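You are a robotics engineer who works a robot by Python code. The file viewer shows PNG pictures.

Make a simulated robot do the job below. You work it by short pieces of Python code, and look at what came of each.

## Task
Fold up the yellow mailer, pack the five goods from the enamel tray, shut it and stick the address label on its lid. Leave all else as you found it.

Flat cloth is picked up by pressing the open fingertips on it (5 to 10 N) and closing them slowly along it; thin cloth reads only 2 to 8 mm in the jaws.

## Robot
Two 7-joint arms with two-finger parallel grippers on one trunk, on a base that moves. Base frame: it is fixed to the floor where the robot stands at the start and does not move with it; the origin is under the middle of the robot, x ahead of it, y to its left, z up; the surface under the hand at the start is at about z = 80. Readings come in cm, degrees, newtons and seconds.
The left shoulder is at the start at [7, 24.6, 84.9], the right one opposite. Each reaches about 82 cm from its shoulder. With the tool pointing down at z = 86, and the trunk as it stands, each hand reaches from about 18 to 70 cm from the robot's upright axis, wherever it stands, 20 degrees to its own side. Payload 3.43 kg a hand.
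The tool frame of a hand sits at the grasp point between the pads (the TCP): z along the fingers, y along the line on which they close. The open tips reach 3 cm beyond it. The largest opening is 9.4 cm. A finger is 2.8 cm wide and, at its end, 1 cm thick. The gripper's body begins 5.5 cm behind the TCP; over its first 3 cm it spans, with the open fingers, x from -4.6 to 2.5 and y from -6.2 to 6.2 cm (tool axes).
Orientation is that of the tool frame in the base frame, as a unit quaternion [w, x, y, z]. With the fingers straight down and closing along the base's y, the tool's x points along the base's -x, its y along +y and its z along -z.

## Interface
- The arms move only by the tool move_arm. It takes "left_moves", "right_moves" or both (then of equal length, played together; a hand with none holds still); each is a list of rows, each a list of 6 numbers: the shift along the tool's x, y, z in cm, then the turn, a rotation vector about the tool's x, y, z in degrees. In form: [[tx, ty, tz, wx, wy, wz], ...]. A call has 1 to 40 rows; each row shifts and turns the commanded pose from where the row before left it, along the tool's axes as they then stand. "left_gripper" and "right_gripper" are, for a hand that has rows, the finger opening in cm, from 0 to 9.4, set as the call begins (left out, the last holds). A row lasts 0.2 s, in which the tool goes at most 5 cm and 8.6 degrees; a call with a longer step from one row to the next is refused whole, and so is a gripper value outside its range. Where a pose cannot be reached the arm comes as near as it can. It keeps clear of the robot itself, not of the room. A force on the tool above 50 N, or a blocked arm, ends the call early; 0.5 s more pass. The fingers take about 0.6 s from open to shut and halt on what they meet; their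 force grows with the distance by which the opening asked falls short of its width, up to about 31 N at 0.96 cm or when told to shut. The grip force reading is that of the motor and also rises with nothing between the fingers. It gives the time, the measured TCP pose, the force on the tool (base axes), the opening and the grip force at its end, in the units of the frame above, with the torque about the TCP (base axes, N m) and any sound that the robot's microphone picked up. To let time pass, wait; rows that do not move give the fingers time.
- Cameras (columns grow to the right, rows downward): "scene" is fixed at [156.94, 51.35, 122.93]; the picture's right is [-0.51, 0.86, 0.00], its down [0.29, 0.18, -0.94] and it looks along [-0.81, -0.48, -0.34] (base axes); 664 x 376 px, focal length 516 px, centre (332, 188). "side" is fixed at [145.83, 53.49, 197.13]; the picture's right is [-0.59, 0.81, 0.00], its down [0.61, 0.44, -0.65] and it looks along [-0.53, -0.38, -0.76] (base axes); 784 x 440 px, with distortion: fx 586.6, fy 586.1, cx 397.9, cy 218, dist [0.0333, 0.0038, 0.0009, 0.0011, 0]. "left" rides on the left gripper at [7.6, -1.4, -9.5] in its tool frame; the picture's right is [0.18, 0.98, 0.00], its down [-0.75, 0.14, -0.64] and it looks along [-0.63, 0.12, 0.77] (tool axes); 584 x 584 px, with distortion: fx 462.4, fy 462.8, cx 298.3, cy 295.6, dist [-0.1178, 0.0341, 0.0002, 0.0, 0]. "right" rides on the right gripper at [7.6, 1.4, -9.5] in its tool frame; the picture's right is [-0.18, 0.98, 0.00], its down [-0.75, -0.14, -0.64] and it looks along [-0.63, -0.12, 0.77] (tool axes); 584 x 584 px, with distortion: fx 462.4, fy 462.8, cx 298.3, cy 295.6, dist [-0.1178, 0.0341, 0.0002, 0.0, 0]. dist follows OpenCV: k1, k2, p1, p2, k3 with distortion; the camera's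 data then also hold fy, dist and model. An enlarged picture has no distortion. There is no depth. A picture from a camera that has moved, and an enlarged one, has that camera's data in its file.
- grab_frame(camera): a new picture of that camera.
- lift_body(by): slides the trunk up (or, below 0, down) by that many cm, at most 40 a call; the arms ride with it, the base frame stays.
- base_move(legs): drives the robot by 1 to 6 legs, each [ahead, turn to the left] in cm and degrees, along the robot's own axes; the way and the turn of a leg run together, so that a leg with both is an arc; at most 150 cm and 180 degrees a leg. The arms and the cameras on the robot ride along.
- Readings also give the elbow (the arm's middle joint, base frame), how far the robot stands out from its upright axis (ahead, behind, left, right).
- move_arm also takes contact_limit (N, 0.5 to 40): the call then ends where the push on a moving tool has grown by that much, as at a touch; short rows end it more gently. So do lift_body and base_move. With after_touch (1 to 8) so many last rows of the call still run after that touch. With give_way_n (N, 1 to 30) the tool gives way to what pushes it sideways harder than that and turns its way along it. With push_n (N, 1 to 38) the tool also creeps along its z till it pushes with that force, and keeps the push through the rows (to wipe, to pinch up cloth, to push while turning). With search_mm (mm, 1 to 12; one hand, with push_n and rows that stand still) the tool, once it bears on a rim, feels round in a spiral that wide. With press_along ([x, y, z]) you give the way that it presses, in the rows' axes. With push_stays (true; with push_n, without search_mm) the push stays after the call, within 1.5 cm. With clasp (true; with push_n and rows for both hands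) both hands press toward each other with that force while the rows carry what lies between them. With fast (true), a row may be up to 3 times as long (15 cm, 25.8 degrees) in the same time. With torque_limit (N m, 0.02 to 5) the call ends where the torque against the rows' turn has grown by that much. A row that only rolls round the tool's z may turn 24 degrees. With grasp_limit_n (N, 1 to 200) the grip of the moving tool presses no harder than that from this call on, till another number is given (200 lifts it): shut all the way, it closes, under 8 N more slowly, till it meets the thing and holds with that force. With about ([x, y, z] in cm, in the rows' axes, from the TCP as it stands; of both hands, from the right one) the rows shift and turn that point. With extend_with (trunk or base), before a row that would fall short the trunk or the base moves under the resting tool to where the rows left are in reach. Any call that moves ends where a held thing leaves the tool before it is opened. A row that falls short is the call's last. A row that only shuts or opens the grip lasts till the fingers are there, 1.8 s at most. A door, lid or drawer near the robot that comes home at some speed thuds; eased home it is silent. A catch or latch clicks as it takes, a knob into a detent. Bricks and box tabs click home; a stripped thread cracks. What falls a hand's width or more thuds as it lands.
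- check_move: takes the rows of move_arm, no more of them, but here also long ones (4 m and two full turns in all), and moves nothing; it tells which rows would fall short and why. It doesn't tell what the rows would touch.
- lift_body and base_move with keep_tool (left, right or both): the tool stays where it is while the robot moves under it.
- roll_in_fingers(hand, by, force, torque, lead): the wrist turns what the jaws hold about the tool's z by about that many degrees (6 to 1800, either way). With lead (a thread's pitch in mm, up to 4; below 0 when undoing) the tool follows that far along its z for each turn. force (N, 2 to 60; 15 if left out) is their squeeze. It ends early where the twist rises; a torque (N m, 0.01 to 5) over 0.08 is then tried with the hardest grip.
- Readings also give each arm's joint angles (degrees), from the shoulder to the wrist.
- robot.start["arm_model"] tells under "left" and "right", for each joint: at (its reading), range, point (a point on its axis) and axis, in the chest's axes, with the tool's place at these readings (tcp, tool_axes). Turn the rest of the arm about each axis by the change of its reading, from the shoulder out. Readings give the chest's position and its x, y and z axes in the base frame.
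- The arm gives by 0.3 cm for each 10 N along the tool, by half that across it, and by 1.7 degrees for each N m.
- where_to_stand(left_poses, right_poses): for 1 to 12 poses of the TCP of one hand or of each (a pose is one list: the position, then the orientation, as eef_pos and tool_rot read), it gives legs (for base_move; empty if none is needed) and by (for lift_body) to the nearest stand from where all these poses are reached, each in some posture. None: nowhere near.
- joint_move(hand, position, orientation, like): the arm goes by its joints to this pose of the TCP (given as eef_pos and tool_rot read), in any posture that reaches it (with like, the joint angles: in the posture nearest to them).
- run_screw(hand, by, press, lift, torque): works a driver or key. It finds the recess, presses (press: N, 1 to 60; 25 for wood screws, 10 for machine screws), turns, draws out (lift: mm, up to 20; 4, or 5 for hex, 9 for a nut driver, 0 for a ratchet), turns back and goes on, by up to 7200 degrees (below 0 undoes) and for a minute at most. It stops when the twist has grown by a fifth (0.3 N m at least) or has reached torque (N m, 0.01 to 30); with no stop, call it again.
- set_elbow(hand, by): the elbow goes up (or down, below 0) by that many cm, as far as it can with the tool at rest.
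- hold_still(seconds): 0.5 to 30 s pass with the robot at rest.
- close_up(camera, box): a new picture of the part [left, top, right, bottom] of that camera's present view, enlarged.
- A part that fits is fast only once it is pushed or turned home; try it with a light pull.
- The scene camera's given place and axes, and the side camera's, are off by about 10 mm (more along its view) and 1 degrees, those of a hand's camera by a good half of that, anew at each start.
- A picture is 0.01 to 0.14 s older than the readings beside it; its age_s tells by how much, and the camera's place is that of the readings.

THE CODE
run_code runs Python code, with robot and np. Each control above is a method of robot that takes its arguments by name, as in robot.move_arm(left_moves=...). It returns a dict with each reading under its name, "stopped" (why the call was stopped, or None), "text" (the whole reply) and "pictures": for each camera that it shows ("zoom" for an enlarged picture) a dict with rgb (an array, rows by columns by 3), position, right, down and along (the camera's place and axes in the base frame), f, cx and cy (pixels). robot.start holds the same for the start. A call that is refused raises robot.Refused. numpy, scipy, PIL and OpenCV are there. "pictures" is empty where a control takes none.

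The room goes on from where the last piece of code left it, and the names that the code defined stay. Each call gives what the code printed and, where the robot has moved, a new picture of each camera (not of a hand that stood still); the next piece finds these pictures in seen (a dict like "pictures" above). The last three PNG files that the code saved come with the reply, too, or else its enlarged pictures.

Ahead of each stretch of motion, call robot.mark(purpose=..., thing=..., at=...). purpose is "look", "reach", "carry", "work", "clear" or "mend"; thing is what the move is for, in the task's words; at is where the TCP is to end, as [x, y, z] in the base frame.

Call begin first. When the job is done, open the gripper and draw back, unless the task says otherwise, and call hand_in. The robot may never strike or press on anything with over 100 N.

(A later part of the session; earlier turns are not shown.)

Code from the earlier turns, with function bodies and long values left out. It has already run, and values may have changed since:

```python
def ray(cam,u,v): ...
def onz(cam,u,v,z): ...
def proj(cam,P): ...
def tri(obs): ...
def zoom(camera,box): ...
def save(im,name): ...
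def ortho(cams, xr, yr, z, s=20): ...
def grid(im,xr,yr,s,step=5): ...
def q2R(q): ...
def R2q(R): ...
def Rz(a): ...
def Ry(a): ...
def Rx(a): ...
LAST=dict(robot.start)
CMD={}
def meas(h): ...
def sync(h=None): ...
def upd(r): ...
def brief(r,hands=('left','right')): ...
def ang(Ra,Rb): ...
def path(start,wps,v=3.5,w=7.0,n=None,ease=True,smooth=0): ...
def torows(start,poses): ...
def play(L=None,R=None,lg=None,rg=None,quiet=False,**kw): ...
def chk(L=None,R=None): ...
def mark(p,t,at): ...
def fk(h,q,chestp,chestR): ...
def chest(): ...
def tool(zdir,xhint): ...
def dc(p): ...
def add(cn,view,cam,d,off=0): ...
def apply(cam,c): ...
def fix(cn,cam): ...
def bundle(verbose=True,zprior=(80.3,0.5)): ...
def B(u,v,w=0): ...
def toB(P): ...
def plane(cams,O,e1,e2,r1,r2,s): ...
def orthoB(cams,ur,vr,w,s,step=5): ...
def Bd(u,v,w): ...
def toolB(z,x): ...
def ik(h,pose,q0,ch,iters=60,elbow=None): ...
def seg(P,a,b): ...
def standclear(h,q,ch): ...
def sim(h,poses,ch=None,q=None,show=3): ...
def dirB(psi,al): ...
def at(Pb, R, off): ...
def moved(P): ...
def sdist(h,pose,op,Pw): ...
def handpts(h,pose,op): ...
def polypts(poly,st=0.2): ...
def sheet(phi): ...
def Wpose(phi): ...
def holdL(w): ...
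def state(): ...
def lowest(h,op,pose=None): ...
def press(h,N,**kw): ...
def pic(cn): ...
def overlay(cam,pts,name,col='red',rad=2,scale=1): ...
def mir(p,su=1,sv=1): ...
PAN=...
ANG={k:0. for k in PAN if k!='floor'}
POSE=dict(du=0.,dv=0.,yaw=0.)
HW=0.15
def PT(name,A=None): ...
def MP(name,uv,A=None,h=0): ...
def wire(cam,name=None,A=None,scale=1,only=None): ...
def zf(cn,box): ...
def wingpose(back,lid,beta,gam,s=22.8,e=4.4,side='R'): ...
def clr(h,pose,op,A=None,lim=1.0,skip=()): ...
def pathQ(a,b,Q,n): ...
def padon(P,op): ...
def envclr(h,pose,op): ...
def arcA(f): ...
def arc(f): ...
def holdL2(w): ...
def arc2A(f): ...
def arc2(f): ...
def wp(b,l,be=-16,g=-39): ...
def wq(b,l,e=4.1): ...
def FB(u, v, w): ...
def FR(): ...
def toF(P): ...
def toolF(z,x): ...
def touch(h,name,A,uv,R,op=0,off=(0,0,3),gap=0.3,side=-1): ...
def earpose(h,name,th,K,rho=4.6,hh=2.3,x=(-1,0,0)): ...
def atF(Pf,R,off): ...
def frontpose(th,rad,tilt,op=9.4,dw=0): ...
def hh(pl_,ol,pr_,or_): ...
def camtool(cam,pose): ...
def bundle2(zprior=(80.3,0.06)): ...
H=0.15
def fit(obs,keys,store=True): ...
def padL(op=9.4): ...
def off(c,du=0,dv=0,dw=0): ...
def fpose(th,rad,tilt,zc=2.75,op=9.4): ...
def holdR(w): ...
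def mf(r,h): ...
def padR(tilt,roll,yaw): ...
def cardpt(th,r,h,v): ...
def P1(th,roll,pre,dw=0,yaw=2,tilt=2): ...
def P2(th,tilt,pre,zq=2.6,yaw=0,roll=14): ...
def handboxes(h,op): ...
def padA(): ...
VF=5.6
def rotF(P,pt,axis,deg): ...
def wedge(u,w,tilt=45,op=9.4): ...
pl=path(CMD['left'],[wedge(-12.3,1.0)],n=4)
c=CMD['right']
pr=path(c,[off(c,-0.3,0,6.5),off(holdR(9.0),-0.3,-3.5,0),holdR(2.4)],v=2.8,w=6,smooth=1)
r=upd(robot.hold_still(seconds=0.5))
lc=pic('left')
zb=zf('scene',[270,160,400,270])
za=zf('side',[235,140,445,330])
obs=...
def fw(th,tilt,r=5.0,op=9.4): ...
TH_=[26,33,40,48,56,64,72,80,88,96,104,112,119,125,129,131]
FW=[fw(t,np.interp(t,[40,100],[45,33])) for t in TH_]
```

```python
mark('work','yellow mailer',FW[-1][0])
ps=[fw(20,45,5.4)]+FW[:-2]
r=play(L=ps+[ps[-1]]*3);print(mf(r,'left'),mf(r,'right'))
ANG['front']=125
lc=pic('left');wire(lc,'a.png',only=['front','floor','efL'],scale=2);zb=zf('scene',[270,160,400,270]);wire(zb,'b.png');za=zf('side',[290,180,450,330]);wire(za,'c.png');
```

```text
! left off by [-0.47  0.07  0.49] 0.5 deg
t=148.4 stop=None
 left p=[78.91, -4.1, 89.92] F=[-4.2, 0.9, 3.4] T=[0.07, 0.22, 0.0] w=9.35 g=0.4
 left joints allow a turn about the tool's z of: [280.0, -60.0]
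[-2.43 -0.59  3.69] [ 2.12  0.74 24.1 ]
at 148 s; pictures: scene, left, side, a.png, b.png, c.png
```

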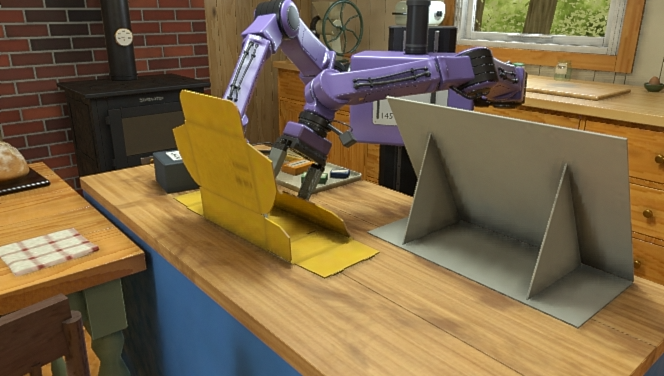

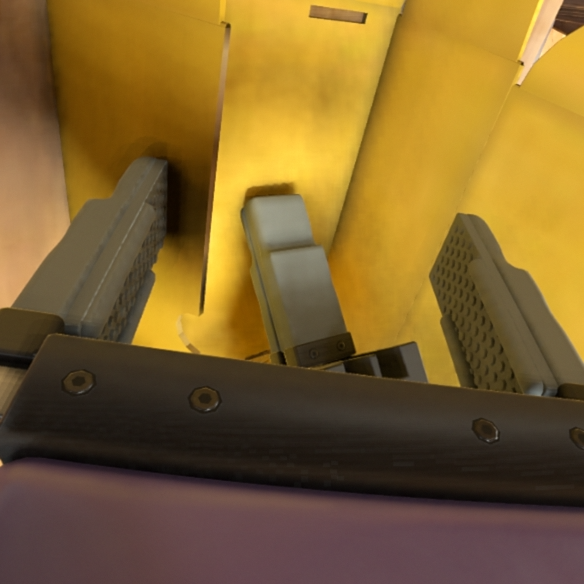

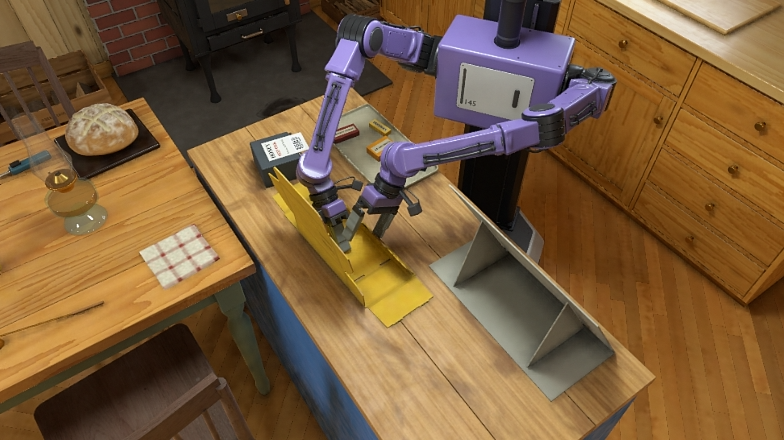

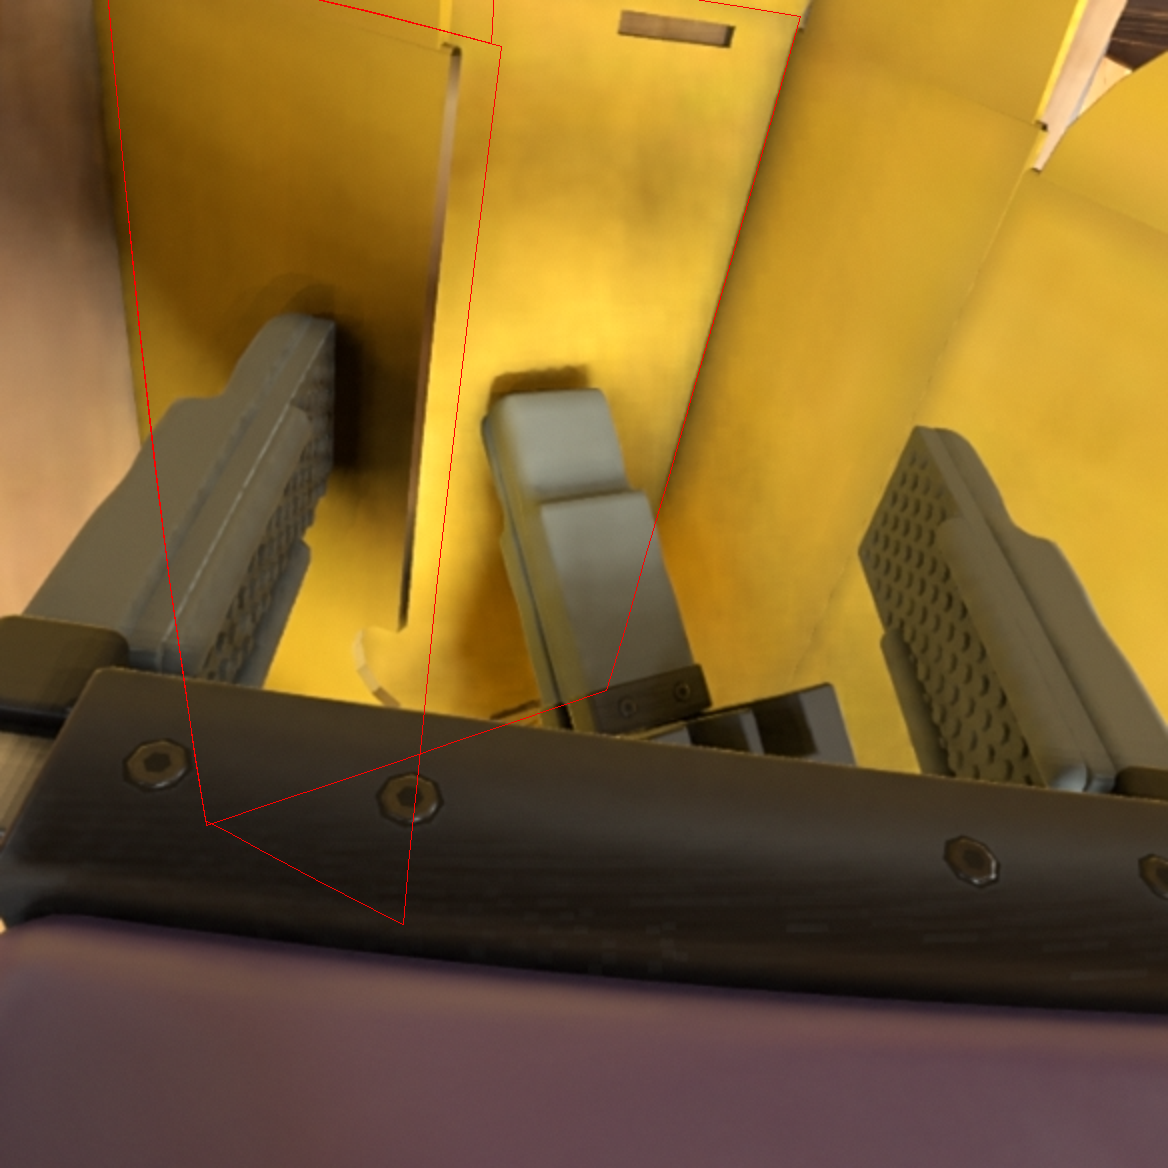

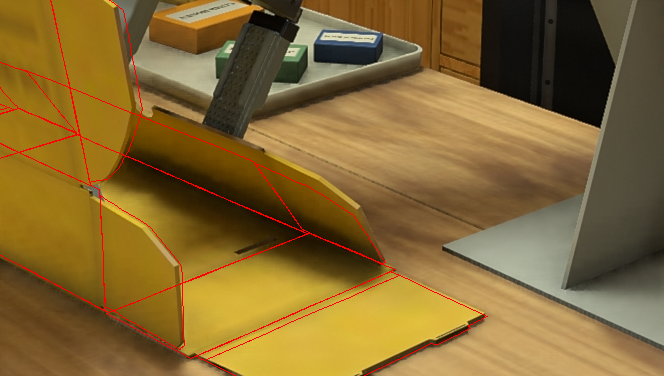

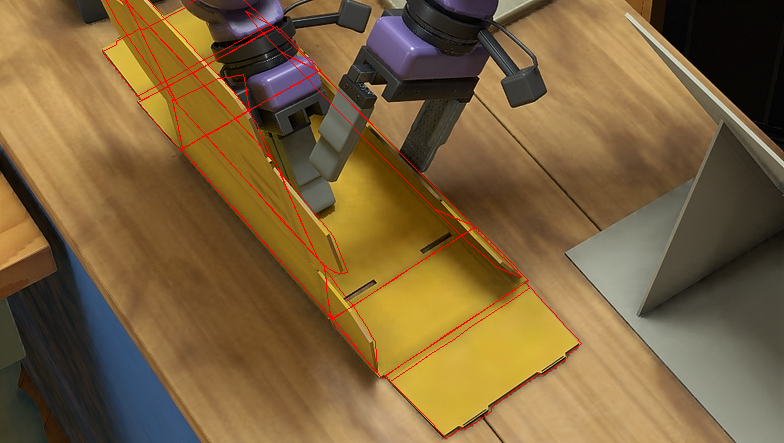

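```python
fit([(lc,'front',(-14.1,11.03),(228,25)),(lc,'front',(-14.15,1.08),(202,313)),(zb,'front',(-14.1,11.03),(264,150)),(zb,'efL',(-12.4,17.95),(361,206))],['front','efL'])
d=125-ANG['front']
ps=[fw(t,33) for t in(129,133,137,131.5+d)]
r=play(L=ps+[ps[-1]]*3);print(mf(r,'left'))
lc1=pic('left');zb1=zf('scene',[270,160,400,270])
ps=[fw(t,33) for t in(132,122,112,102,92,82,76)]
r=play(L=ps+[ps[-1]]*2);print(mf(r,'left'))
lc=pic('left');zb=zf('scene',[270,160,400,270])
wire(lc1,'a.png',A={**ANG,**POSE,'front':132},only=['front','floor','efL']);ANG['front']=90;wire(lc,'b.png',only=['front','floor','efL']);wire(zb,'c.png');
```

```text
{'front': 116.67, 'efL': 0.41} res [ 2. -1.  1.  5.  1. -1. -0. -0.]
  ! left off by [-0.35 -0.04  0.71] 0.5 deg
t=149.9 stop=None
 left p=[79.95, -4.46, 89.34] F=[-3.5, -0.1, 4.0] T=[0.01, 0.26, 0.04] w=9.34 g=0.0
 left joints allow a turn about the tool's z of: [270.0, -60.0]
[-2.94 -1.07  4.91]
t=152.8 stop=None
 left p=[75.48, -3.08, 90.14] F=[-0.4, 0.1, -0.6] T=[0.04, -0.01, 0.02] w=9.34 g=0.1
 left joints allow a turn about the tool's z of: [290.0, -50.0]
[ 0.04 -0.05  0.09]
at 153 s; pictures: scene, left, side, a.png, b.png, c.png
```

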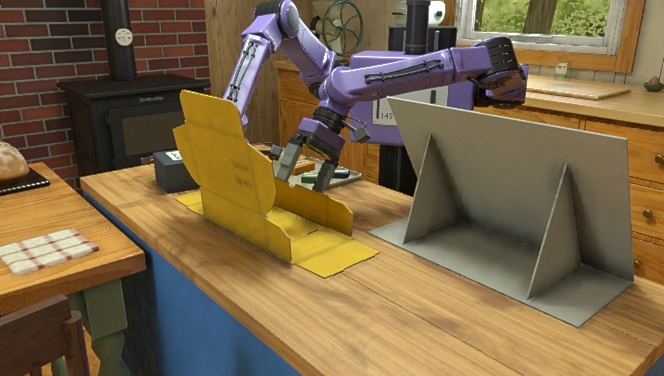

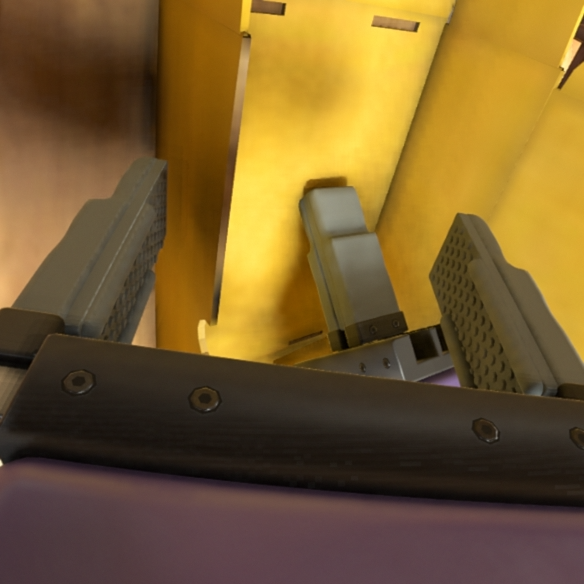

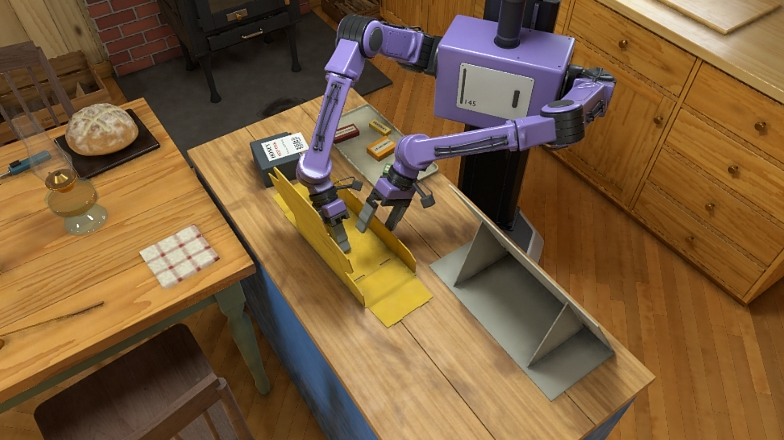

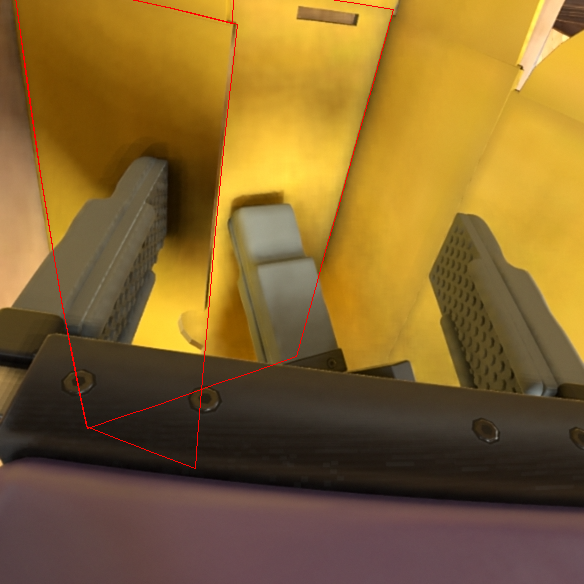

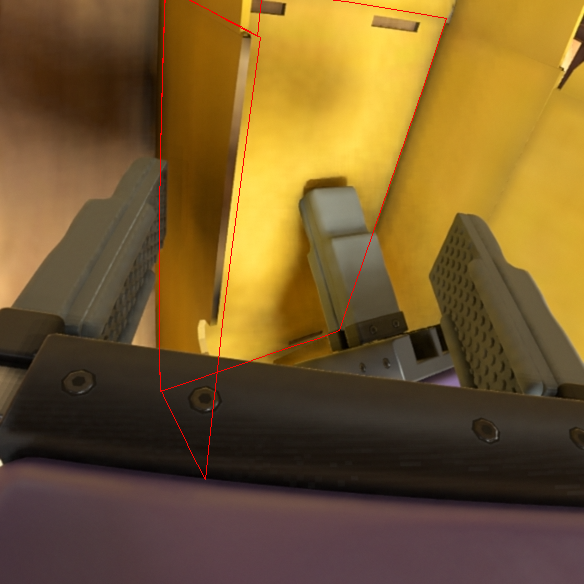

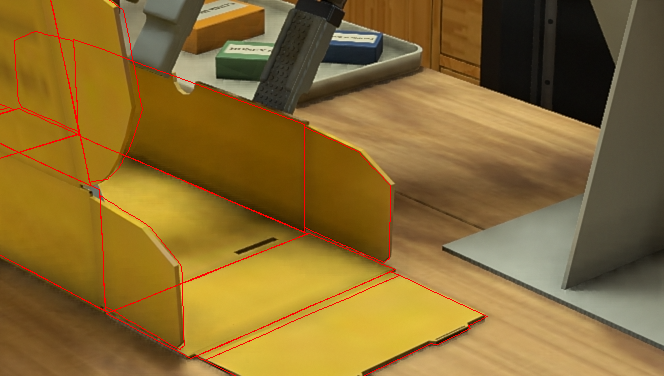

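```python
fit([(lc,'front',(-14.1,11.03),(245,37)),(lc,'front',(-14.15,1.08),(215,322)),(zb,'front',(-14.1,11.03),(308,123)),(zb,'efL',(-12.4,17.95),(393,182)),(zb,'ebL',(12.4,17.95),(178,265)),(zb,'lid',(14.4,10.3),(88,184)),(zb,'wingL',(20.5,16.25),(133,106))],['front','efL','back','lid','ebL'])
KF=np.array([[-15,0.25,0.36,-0.9],[140,0.25,0.42,-0.87]])
E0=earpose('right','efR',-12,KF,hh=2.6)
def pinchL(v=2.8,lean=4,w=4.9,th=89,tilt=0):
    a=np.radians(th);return atF((-7.3-w*np.cos(a),v,HW+w*np.sin(a)),padR(90-th+tilt,0,0) if False else FR()@Ry(-(th-90))@Rx(lean)@tool((0,0,-1),(0,1,0)),(0,0,0))
PL=pinchL()
cp,cR=chest();ch3=(cp,Rz(-28)@cR)
c=CMD['right']
mark('reach','yellow mailer',E0[0])
r=play(R=path(c,[off(c,0,0,2.6)],n=3),quiet=True);sync();c=CMD['right']
pr=path(c,[off(c,-1,-3.5,8),off(E0,0,0,7.5),off(E0,0,0,2)],v=3,w=6,smooth=1)
print([hh(meas('left'),9.4,b,0)[1] for b in pr],[clr('right',b,0,lim=1) for b in pr])
q=sim('right',pr,show=20)
for a in range(4,29,4):
    chx=(cp,Rz(-a)@cR);q=sim('right',pr[-1:],chx,q,show=0);ql=sim('left',[CMD['left']],chx,LAST['left_joint angles'] if a==4 else ql,show=1)
sim('right',pr[-1:]+[E0],ch3,q);sim('left',path(CMD['left'],[PL]),ch3,ql,show=20)
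```

```text
{'front': 86.94, 'efL': 0.45, 'back': 88.38, 'lid': -10.72, 'ebL': -2.97} res [ 2. -2. -1.  5.  1. -1.  0.  2.  1.  2. -0.  1.  2.  6.]
  ! right off by [-0.02  0.02 -1.68] 0.3 deg
[2.9, 3.9, 4.4, 5.7, 6.3, 7.1, 8.6, 10.4, 12.0, 12.9, 13.3, 13.4] [{}, {}, {}, {}, {}, {}, {}, {}, {}, {}, {}, {}]
11 [165.  -7. -22. 133.  75. -37. -31.] err 0.00 stand 30.8 elb [-43. -17.  49.] wr [-21. -21.  24.] d 30.7
0 [111.   2.  68.  74.  75.  63. 122.] err 0.00 stand 4.3 elb [-43.  30.  32.] wr [-18.   8.  26.] d 53.5
0 [113.   8.  67.  80.  74.  63. 126.] err 0.00 stand 4.5 elb [-41.  31.  33.] wr [-18.   8.  26.] d 51.8
0 [115.  13.  65.  85.  72.  63. 130.] err 0.00 stand 4.7 elb [-40.  32.  33.] wr [-18.   8.  26.] d 50.1
0 [117.  19.  63.  90.  70.  63. 133.] err 0.00 stand 4.7 elb [-39.  32.  34.] wr [-18.   8.  26.] d 48.3
0 [119.  25.  61.  95.  69.  64. 135.] err 0.00 stand 4.5 elb [-38.  33.  34.] wr [-18.   8.  26.] d 46.6
0 [122.  31.  58. 100.  67.  64. 137.] err 0.00 stand 4.2 elb [-37.  34.  34.] wr [-18.   8.  26.] d 44.8
0 [124.  37.  55. 105.  65.  66. 139.] err 0.00 stand 4.0 elb [-36.  34.  35.] wr [-18.   8.  26.] d 43.0
1 [150. -22.   4. 105.  73. -42. -16.] err 0.00 stand 31.0 elb [-46. -19.  44.] wr [-21. -21.  22.] d 42.8
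5 [115.  19.  56.  76.  91.  91. 106.] err 0.00 stand 3.0 elb [-32.  26.  32.] wr [-9.  2. 24.] d 52.9
at 154 s; pictures: scene, right, side
```

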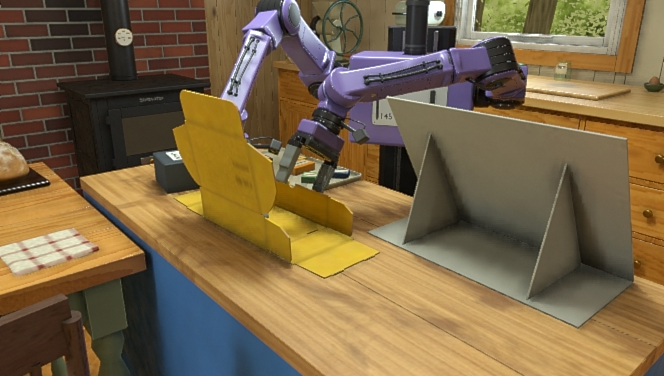

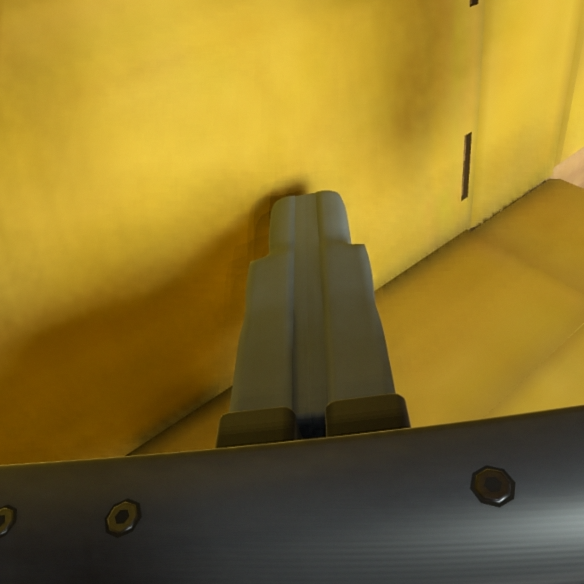

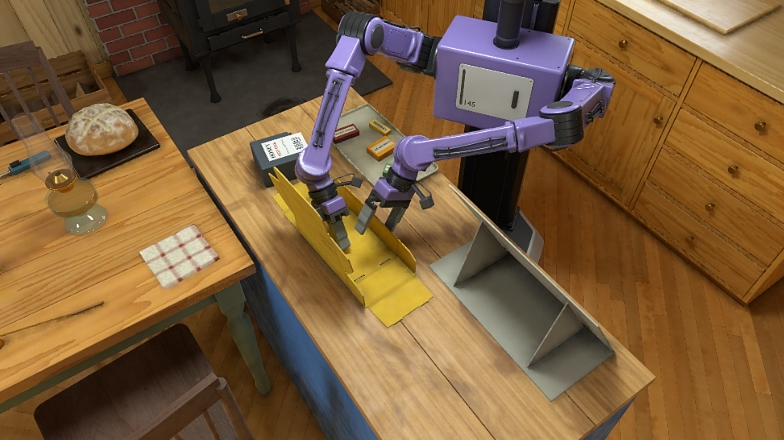

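```python
r=play(R=pr[:-1]);
r=upd(robot.base_move(legs=[[0,-20]],keep_tool='both'));brief(r);sync();state()
r=upd(robot.lift_body(by=6,keep_tool='both'));brief(r);sync();state()
print(r['robot x, y, heading'])
sim('left',path(CMD['left'],[PL]),show=20)
```

```text
t=156.6 stop=None
 right p=[65.46, -22.76, 89.18] F=[0.7, 0.3, -0.9] T=[0.03, 0.0, -0.03] w=0.0 g=21.3
 right joints allow a turn about the tool's z of: [170.0, -150.0]
t=160.6 stop=None
 left p=[75.63, -3.3, 89.81] F=[-0.7, -0.2, -0.8] T=[0.03, 0.0, -0.01] w=9.34 g=0.1
 right p=[65.44, -22.9, 89.14] F=[0.2, 0.1, -1.5] T=[-0.01, 0.03, 0.01] w=0.0 g=21.1
left [119.  26.  62.  96.  67.  64. 135.] tcp [-7.59  6.22  9.81] elb [-38.  33.  34.] wr [-18.   8.  26.] stand 4.5 chest z 102.13
right [159. -17.  -1. 113.  70. -44. -13.] tcp [-14.78 -14.67   9.14] elb [-47. -19.  47.] wr [-20. -21.  26.] stand 30.5 chest z 102.13
t=162.0 stop=None
 left p=[75.69, -3.35, 89.89] F=[0.6, -0.4, 0.2] T=[0.01, -0.01, -0.01] w=9.34 g=0.1
 right p=[65.38, -22.94, 89.07] F=[-0.4, -0.5, -0.1] T=[0.0, 0.03, 0.01] w=0.0 g=21.3
left [113.  25.  59.  96.  61.  60. 142.] tcp [-7.52  6.18  9.89] elb [-37.  33.  37.] wr [-18.   8.  26.] stand 4.6 chest z 107.99
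right [151. -14.   0. 114.  74. -34. -25.] tcp [-14.83 -14.71   9.07] elb [-43. -20.  51.] wr [-20. -21.  26.] stand 30.5 chest z 107.99
[15.31, -3.97, -5.4]
5 [104.   6.  58.  63.  89.  88. 104.] err 0.00 stand 4.4 elb [-33.  24.  34.] wr [-9.  2. 24.] d 56.3
at 162 s; pictures: scene, right, side
```

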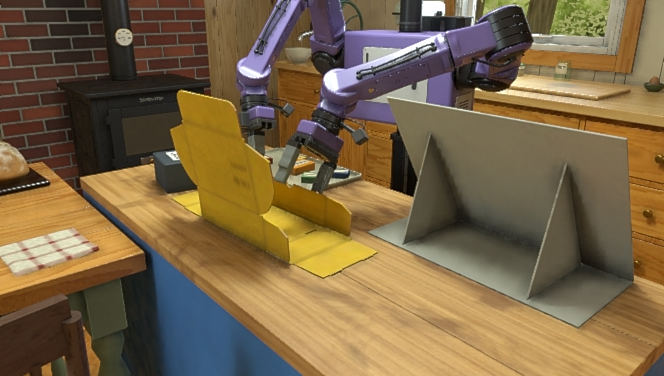

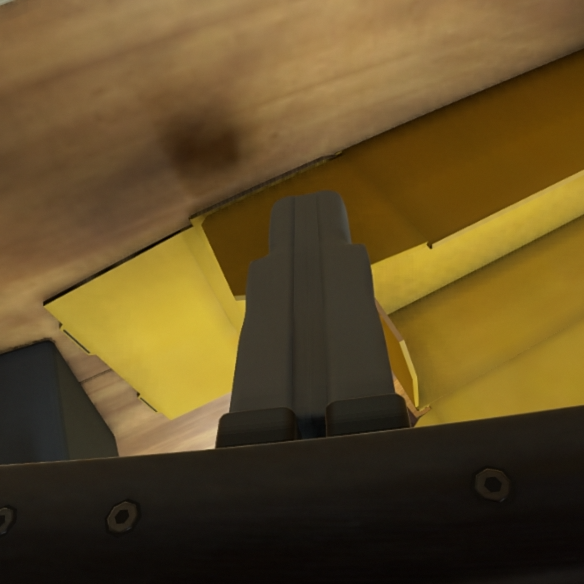

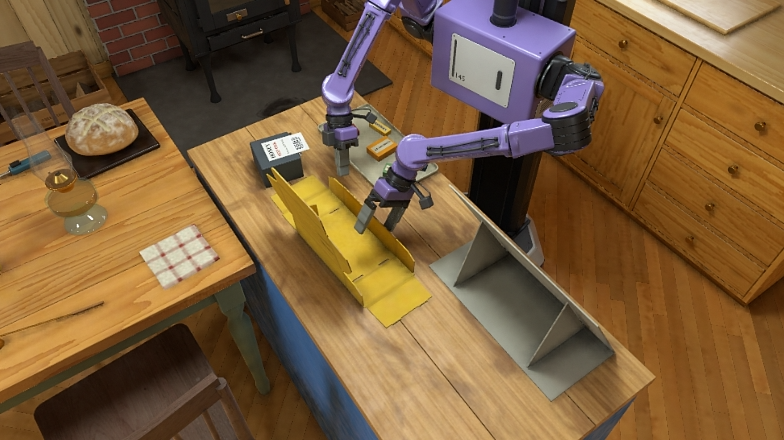

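```python
za=zf('side',[235,140,445,330]);zb=zf('scene',[130,80,400,285]);rc=pic('right')
wire(za,'a.png');wire(zb,'b.png');wire(rc,'c.png')
```

```text
at 162 s; pictures: a.png, b.png, c.png
```

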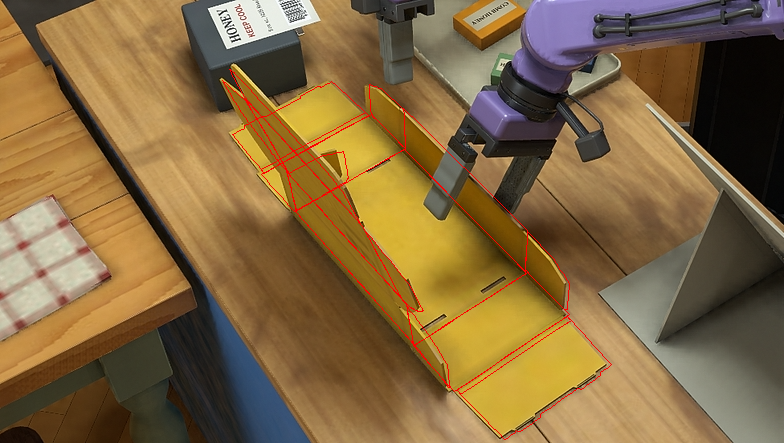

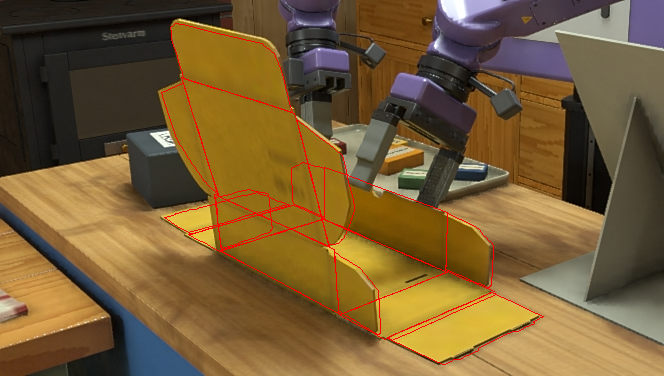

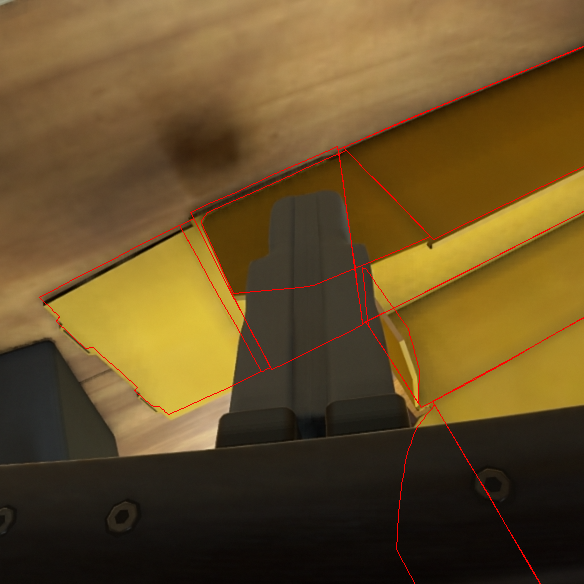

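```python
obs=[(za,'floor',(-3.89,10.62),(493,284)),(za,'floor',(3.89,10.62),(433,322)),(za,'floor',(-3.89,-10.62),(377,164)),(za,'inL',(-6.8,25.55),(608,363),H),(za,'inL',(6.8,25.55),(499,435),H),(za,'inR',(6.8,-25.55),(229,132),H),
 (rc,'inR',(-6.8,-25.55),(44,304),H),(rc,'inR',(6.8,-25.55),(168,418),H),(rc,'efR',(-12.4,-17.95),(235,296)),(rc,'front',(-14.1,-11),(431,246)),(rc,'ebR',(13.65,-15.4),(402,342)),(zb,'lid',(14.4,10.3),(326,246)),(zb,'lid',(28.55,10.3),(290,108)),(zb,'ebL',(12.4,17.95),(376,289)),(zb,'efL',(-12.4,17.95),(491,247)),(zb,'lid',(14.4,-10.3),(212,193))]
fit(obs,['du','dv','yaw','front','back','lid','ebR','efR','efL','ebL'])
PL=pinchL(th=88)
pl=path(CMD['left'],[PL],v=2,w=5.5)
print([clr('left',P,9.4,lim=0.8) for P in pl])
E0=earpose('right','efR',-12,KF,hh=2.6)
mark('reach','yellow mailer',PL[0])
r=play(pl,path(CMD['right'],[E0],n=len(pl)));state();sync()
p,R=meas('left');print(toF(p))
lc=pic('left');wire(lc,'a.png',only=['front','floor','efL']);
```

```text
{'du': -1.77, 'dv': -0.08, 'yaw': -7.38, 'front': 86.6, 'back': 99.56, 'lid': -26.61, 'ebR': 86.89, 'efR': -0.94, 'efL': -1.16, 'ebL': -7.46} res [-0.  2. -0.  2.  2.  2. -2.  3. -0.  5.  0.  1. -3.  0.  1.  1. -3.  1. -0.  0.  2. 10.  9. -2.  2.  9. -0. -1. -0. -1. 13.  0.]
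[{}, {}, {}, {}, {}, {}, {}, {}]
t=164.2 stop=None
 left p=[73.97, -5.6, 85.04] F=[0.2, 0.4, 0.0] T=[0.01, 0.0, -0.02] w=9.34 g=0.2
 right p=[65.53, -22.99, 85.49] F=[-0.6, 1.0, -0.6] T=[-0.02, 0.0, -0.01] w=0.0 g=21.3
 left joints allow a turn about the tool's z of: [270.0, -70.0] | right joints allow a turn about the tool's z of: [110.0, -260.0]
left [103.   5.  59.  61.  88.  90. 101.] tcp [-8.89  3.7   5.04] elb [-33.  23.  33.] wr [-8.  2. 24.] stand 4.4 chest z 108.13
right [144.  -8.   3. 113.  72. -25. -32.] tcp [-14.68 -14.74   5.49] elb [-40. -22.  50.] wr [-20. -21.  23.] stand 31.0 chest z 108.13
[-7.55  2.84  5.04]
at 164 s; pictures: scene, right, left, side, a.png
```

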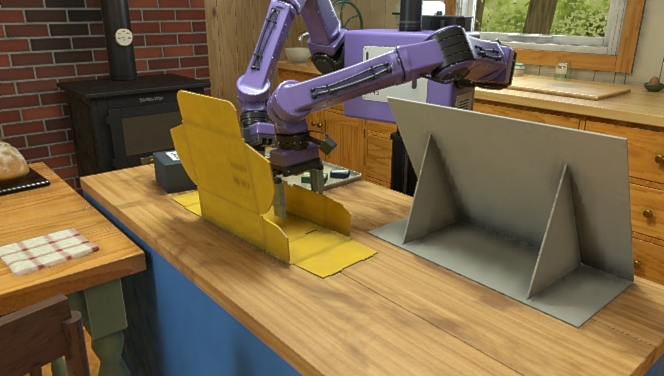

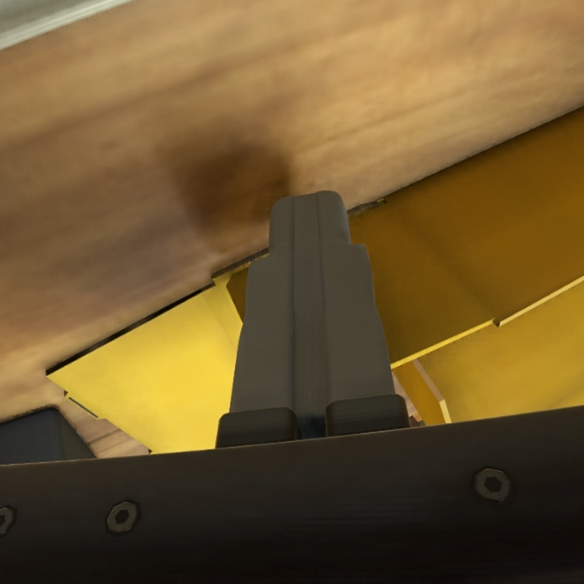

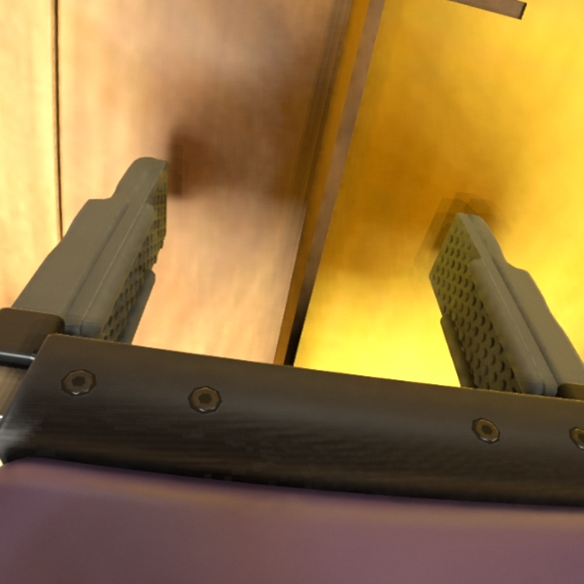

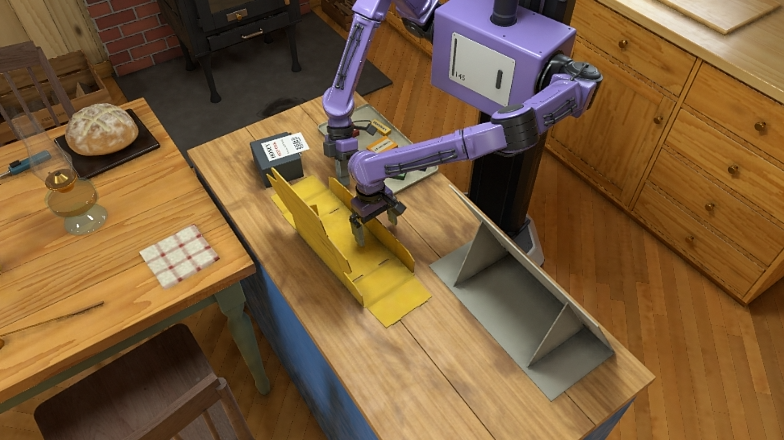

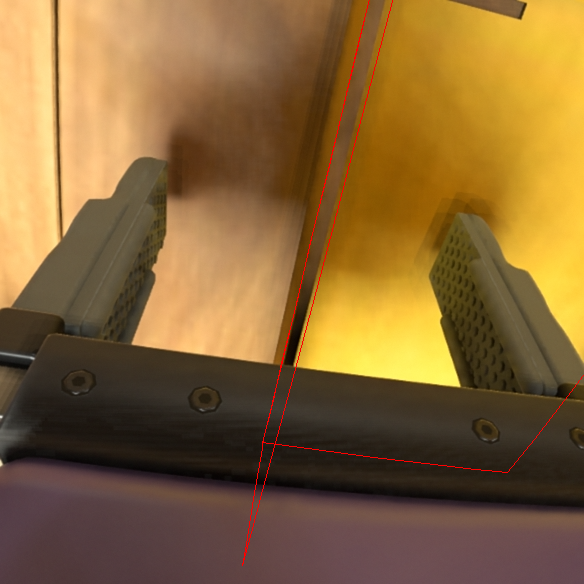

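```python
ANG.update(back=87,lid=-11,ebL=-2,ebR=88)
zb=zf('scene',[240,195,350,275]);za=zf('side',[310,235,420,330]);zc=zf('scene',[160,110,260,230])
save(np.vstack([zb['rgb'],wire(zb)]),'a.png');save(np.vstack([za['rgb'],wire(za)]),'b.png');save(np.vstack([zc['rgb'],wire(zc)]),'c.png')
```

```text
at 164 s; pictures: a.png, b.png, c.png
```

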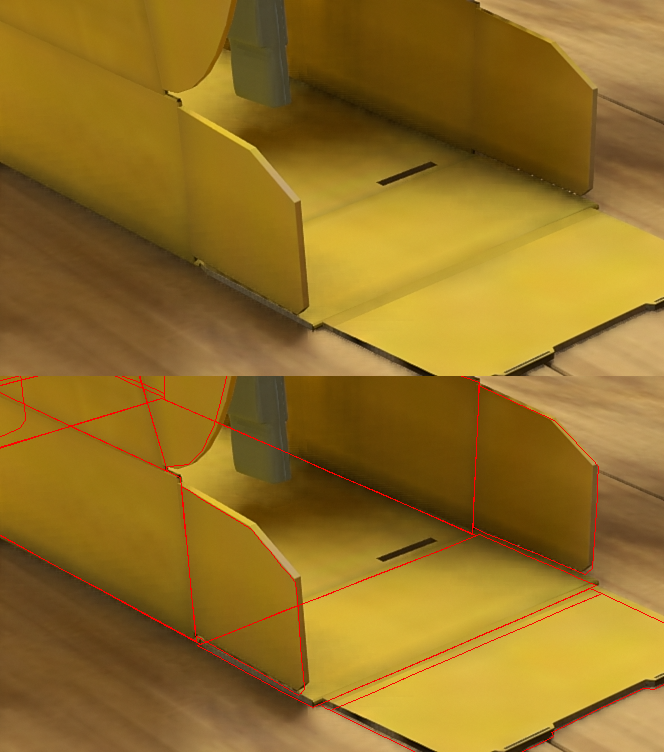

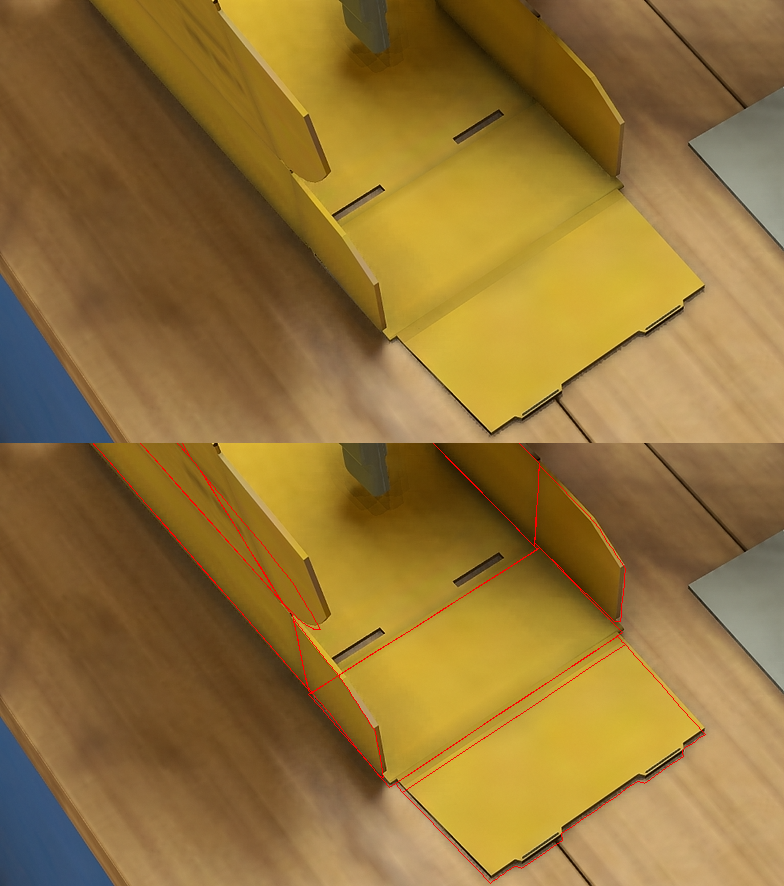

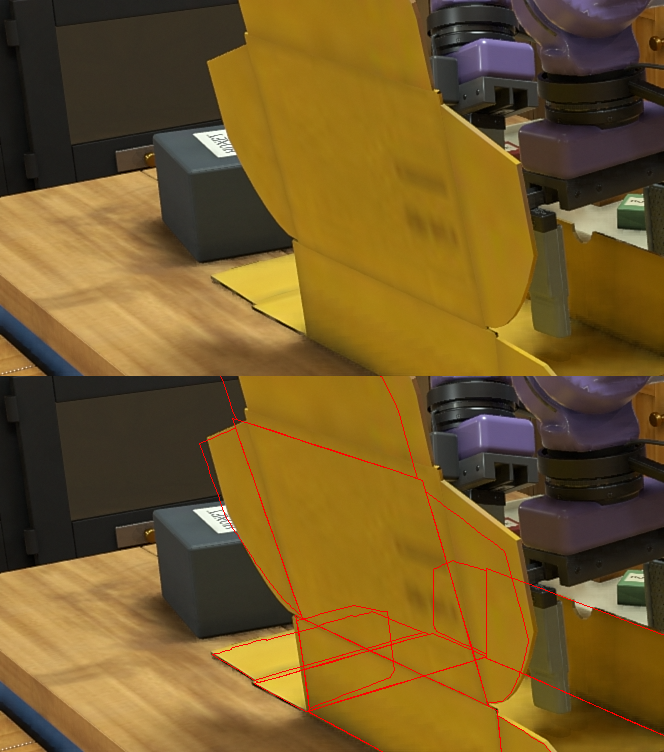

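```python
ANG.update(back=86.5,lid=-8.5,front=88)
mark('work','yellow mailer',PL[0])
c=off(CMD['left'],0.05,0,0)
r=play(L=[c],rg=None,lg=0)
PLc=c
r=play(L=[off(c,0,0,-0.2),off(c,0,0,-0.35)]+[off(c,0,0,-0.35)]*2);print(mf(r,'left'))
ths=[-3,5,14,23,32,41,50,59,68,77,86,95,104,113,121,127,130]
EP=[earpose('right','efR',t,KF,hh=2.4) for t in ths]
print([clr('right',P,0,{**ANG,**POSE,'efR':t},0.9,skip=['efR']) for t,P in zip(ths,EP)],min(hh(meas('left'),0.6,P,0)[1] for P in EP))
mark('work','yellow mailer',EP[-1][0])
r=play(R=EP+[EP[-1]]*3);print(mf(r,'right'),mf(r,'left'))
ANG['efR']=130
rc=pic('right');wire(rc,'a.png',only=['efR','floor','front','outR','ebR']);za=zf('side',[270,140,400,260]);wire(za,'b.png');
```

```text
t=166.2 stop=None
 left p=[73.74, -5.5, 85.16] F=[-0.2, -0.4, -0.7] T=[0.0, -0.05, -0.03] w=0.72 g=31.0
 left joints allow a turn about the tool's z of: [270.0, -70.0]
  ! left off by [-0.23  0.2   0.29] 0.2 deg
t=167.0 stop=None
 left p=[73.79, -5.41, 84.98] F=[1.6, -0.3, 1.1] T=[-0.04, -0.05, -0.04] w=0.72 g=30.8
 left joints allow a turn about the tool's z of: [270.0, -70.0]
[ 0.6  -0.34  1.14]
[{}, {}, {}, {}, {}, {}, {}, {}, {}, {}, {}, {}, {}, {}, {}, {}, {}] 5.0
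t=171.1 stop=None
 right p=[74.25, -19.95, 85.43] F=[-0.3, -0.9, 0.8] T=[-0.01, -0.03, 0.01] w=0.0 g=21.1
 right joints allow a turn about the tool's z of: [90.0, -250.0]
[-0.22 -1.07 -0.19] [0.39 1.95 1.97]
at 171 s; pictures: scene, right, left, side, a.png, b.png
```

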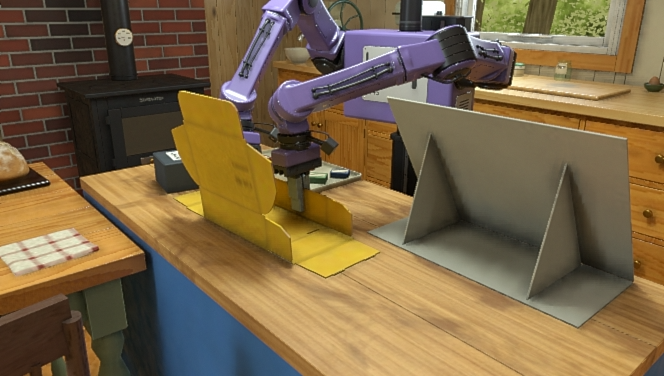

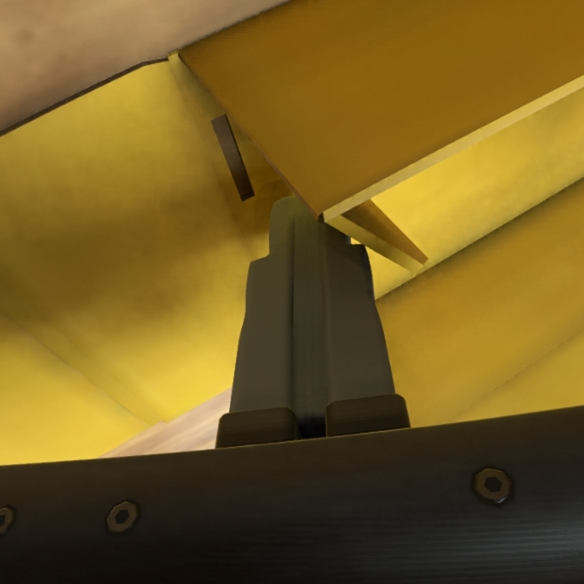

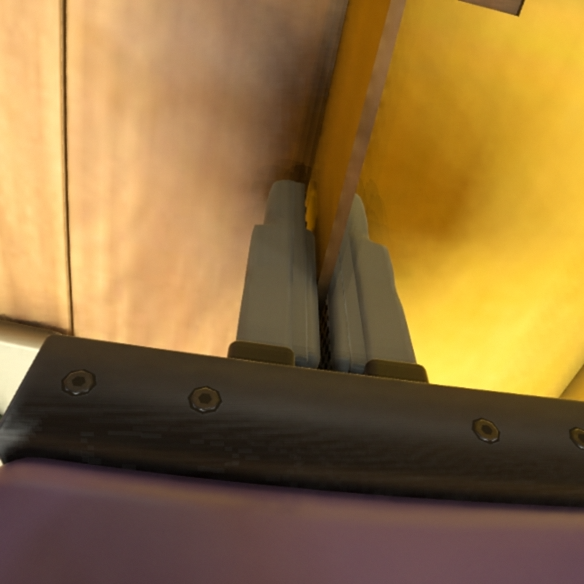

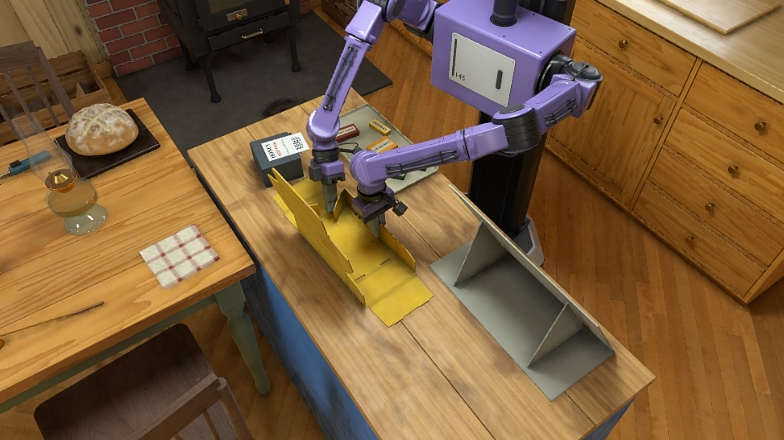

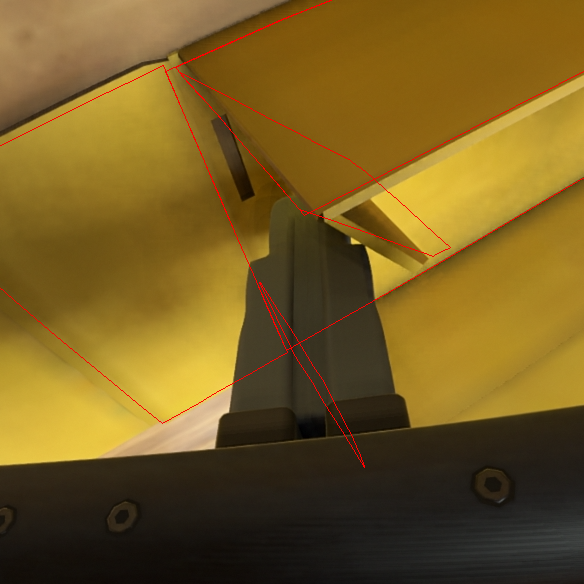

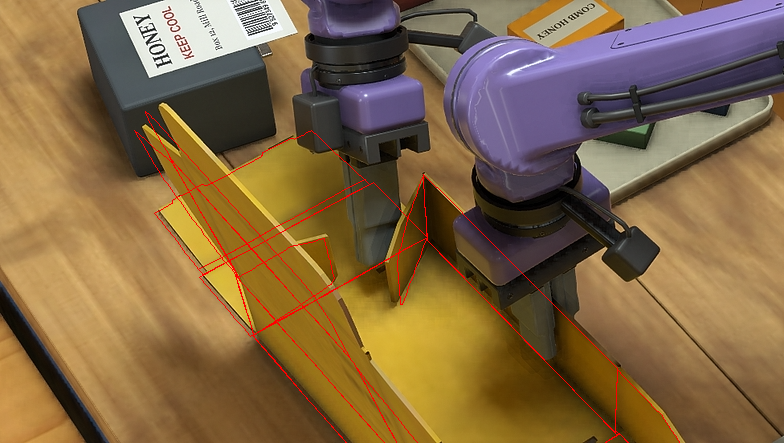

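```python
import time
print(POSE, ANG)
print(PAN)
print(state())
```

```text
{'du': -1.77, 'dv': -0.08, 'yaw': -7.38} {'front': 88, 'back': 86.5, 'lid': -8.5, 'tuck': 0.0, 'efL': -1.16, 'ebL': -2, 'wingL': -0.2, 'outL': 0.0, 'spL': 0.0, 'inL': 0.0, 'efR': 130, 'ebR': 88, 'wingR': -0.7, 'outR': 0.0, 'spR': 0.0, 'inR': 0.0}
{'floor': (None, None, None, [(-7.3, -11.25), (-7.3, 11.25), (7.3, 11.25), (7.3, -11.25)]), 'front': ('floor', (-7.3, 0), (0, 1), [(-7.3, -11), (-14.1, -11), (-14.1, 11), (-7.3, 11)]), 'back': ('floor', (7.3, 0), (0, -1), [(7.3, -11), (14.3, -11), (14.3, 11), (7.3, 11)]), 'lid': ('back', (14.3, 0), (0, -1), [(14.3, -10.2), (28.55, -10.2), (28.55, 10.2), (14.3, 10.2)]), 'tuck': ('lid', (28.55, 0), (0, -1), [(28.55, -9.75), (32.8, -9.75), (34.2, -9.15), (34.8, -7.7), (34.8, 7.7), (34.2, 9.15), (32.8, 9.75), (28.55, 9.75)]), 'efL': ('front', (0, 11), (1, 0), [(-7.6, 11), (-7.6, 17.55), (-8.0, 17.95), (-12.4, 17.95), (-13.65, 15.4), (-13.95, 11)]), 'ebL': ('back', (0, 11), (1, 0), [(7.6, 11), (7.6, 17.55), (8.0, 17.95), (12.4, 17.95), (13.65, 15.4), (13.95, 11)]), 'wingL': ('lid', (0, 10.2), (1, 0), [(14.5, 10.2), (15.2, 11.9), (16.2, 13.1), (17.6, 14.3), (19, 15.3), (20.5, 16.25), (25.75, 16.25), (27.9, 10.2)]), 'outL': ('floor', (0, 11.25), (1, 0), [(-7.45, 11.25), (-7.45, 18.2), (7.45, 18.2), (7.45, 11.25)]), 'spL': ('outL', (0, 18.2), (1, 0), [(-7.1, 18.2), (-7.1, 18.85), (7.1, 18.85), (7.1, 18.2)]), 'inL': ('spL', (0, 18.85), (1, 0), [(-7.1, 18.85), (-6.8, 25.55), (-5.3, 25.55), (-5.1, 25.85), (-2.6, 25.85), (-2.4, 25.55), (2.4, 25.55), (2.6, 25.85), (5.1, 25.85), (5.3, 25.55), (6.8, 25.55), (7.1, 18.85)]), 'efR': ('front', (0, -11), (-1, 0), [(-7.6, -11), (-7.6, -17.55), (-8.0, -17.95), (-12.4, -17.95), (-13.65, -15.4), (-13.95, -11)]), 'ebR': ('back',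 (0, -11), (-1, 0), [(7.6, -11), (7.6, -17.55), (8.0, -17.95), (12.4, -17.95), (13.65, -15.4), (13.95, -11)]), 'wingR': ('lid', (0, -10.2), (-1, 0), [(14.5, -10.2), (15.2, -11.9), (16.2, -13.1), (17.6, -14.3), (19, -15.3), (20.5, -16.25), (25.75, -16.25), (27.9, -10.2)]), 'outR': ('floor', (0, -11.25), (-1, 0), [(-7.45, -11.25), (-7.45, -18.2), (7.45, -18.2), (7.45, -11.25)]), 'spR': ('outR', (0, -18.2), (-1, 0), [(-7.1, -18.2), (-7.1, -18.85), (7.1, -18.85), (7.1, -18.2)]), 'inR': ('spR', (0, -18.85), (-1, 0), [(-7.1, -18.85), (-6.8, -25.55), (-5.3, -25.55), (-5.1, -25.85), (-2.6, -25.85), (-2.4, -25.55), (2.4, -25.55), (2.6, -25.85), (5.1, -25.85), (5.3, -25.55), (6.8, -25.55), (7.1, -18.85)])}
left [103.   6.  59.  62.  88.  90. 102.] tcp [-9.1   3.9   4.98] elb [-33.  23.  33.] wr [-9.  2. 24.] stand 4.2 chest z 108.02
right [133. -11.   2.  91.  66. -33. -15.] tcp [ -6.5  -10.45   5.43] elb [-36. -21.  45.] wr [-12. -18.  22.] stand 29.1 chest z 108.02
None
at 171 s; pictures: none, as the robot has not moved
```

```python
cs=pic('side'); cl=pic('left'); cr=pic('right')
save(cs['rgb'],'s.png'); save(cl['rgb'],'l.png'); save(cr['rgb'],'r.png')
```

```text
at 171 s; pictures: s.png, l.png, r.png
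```

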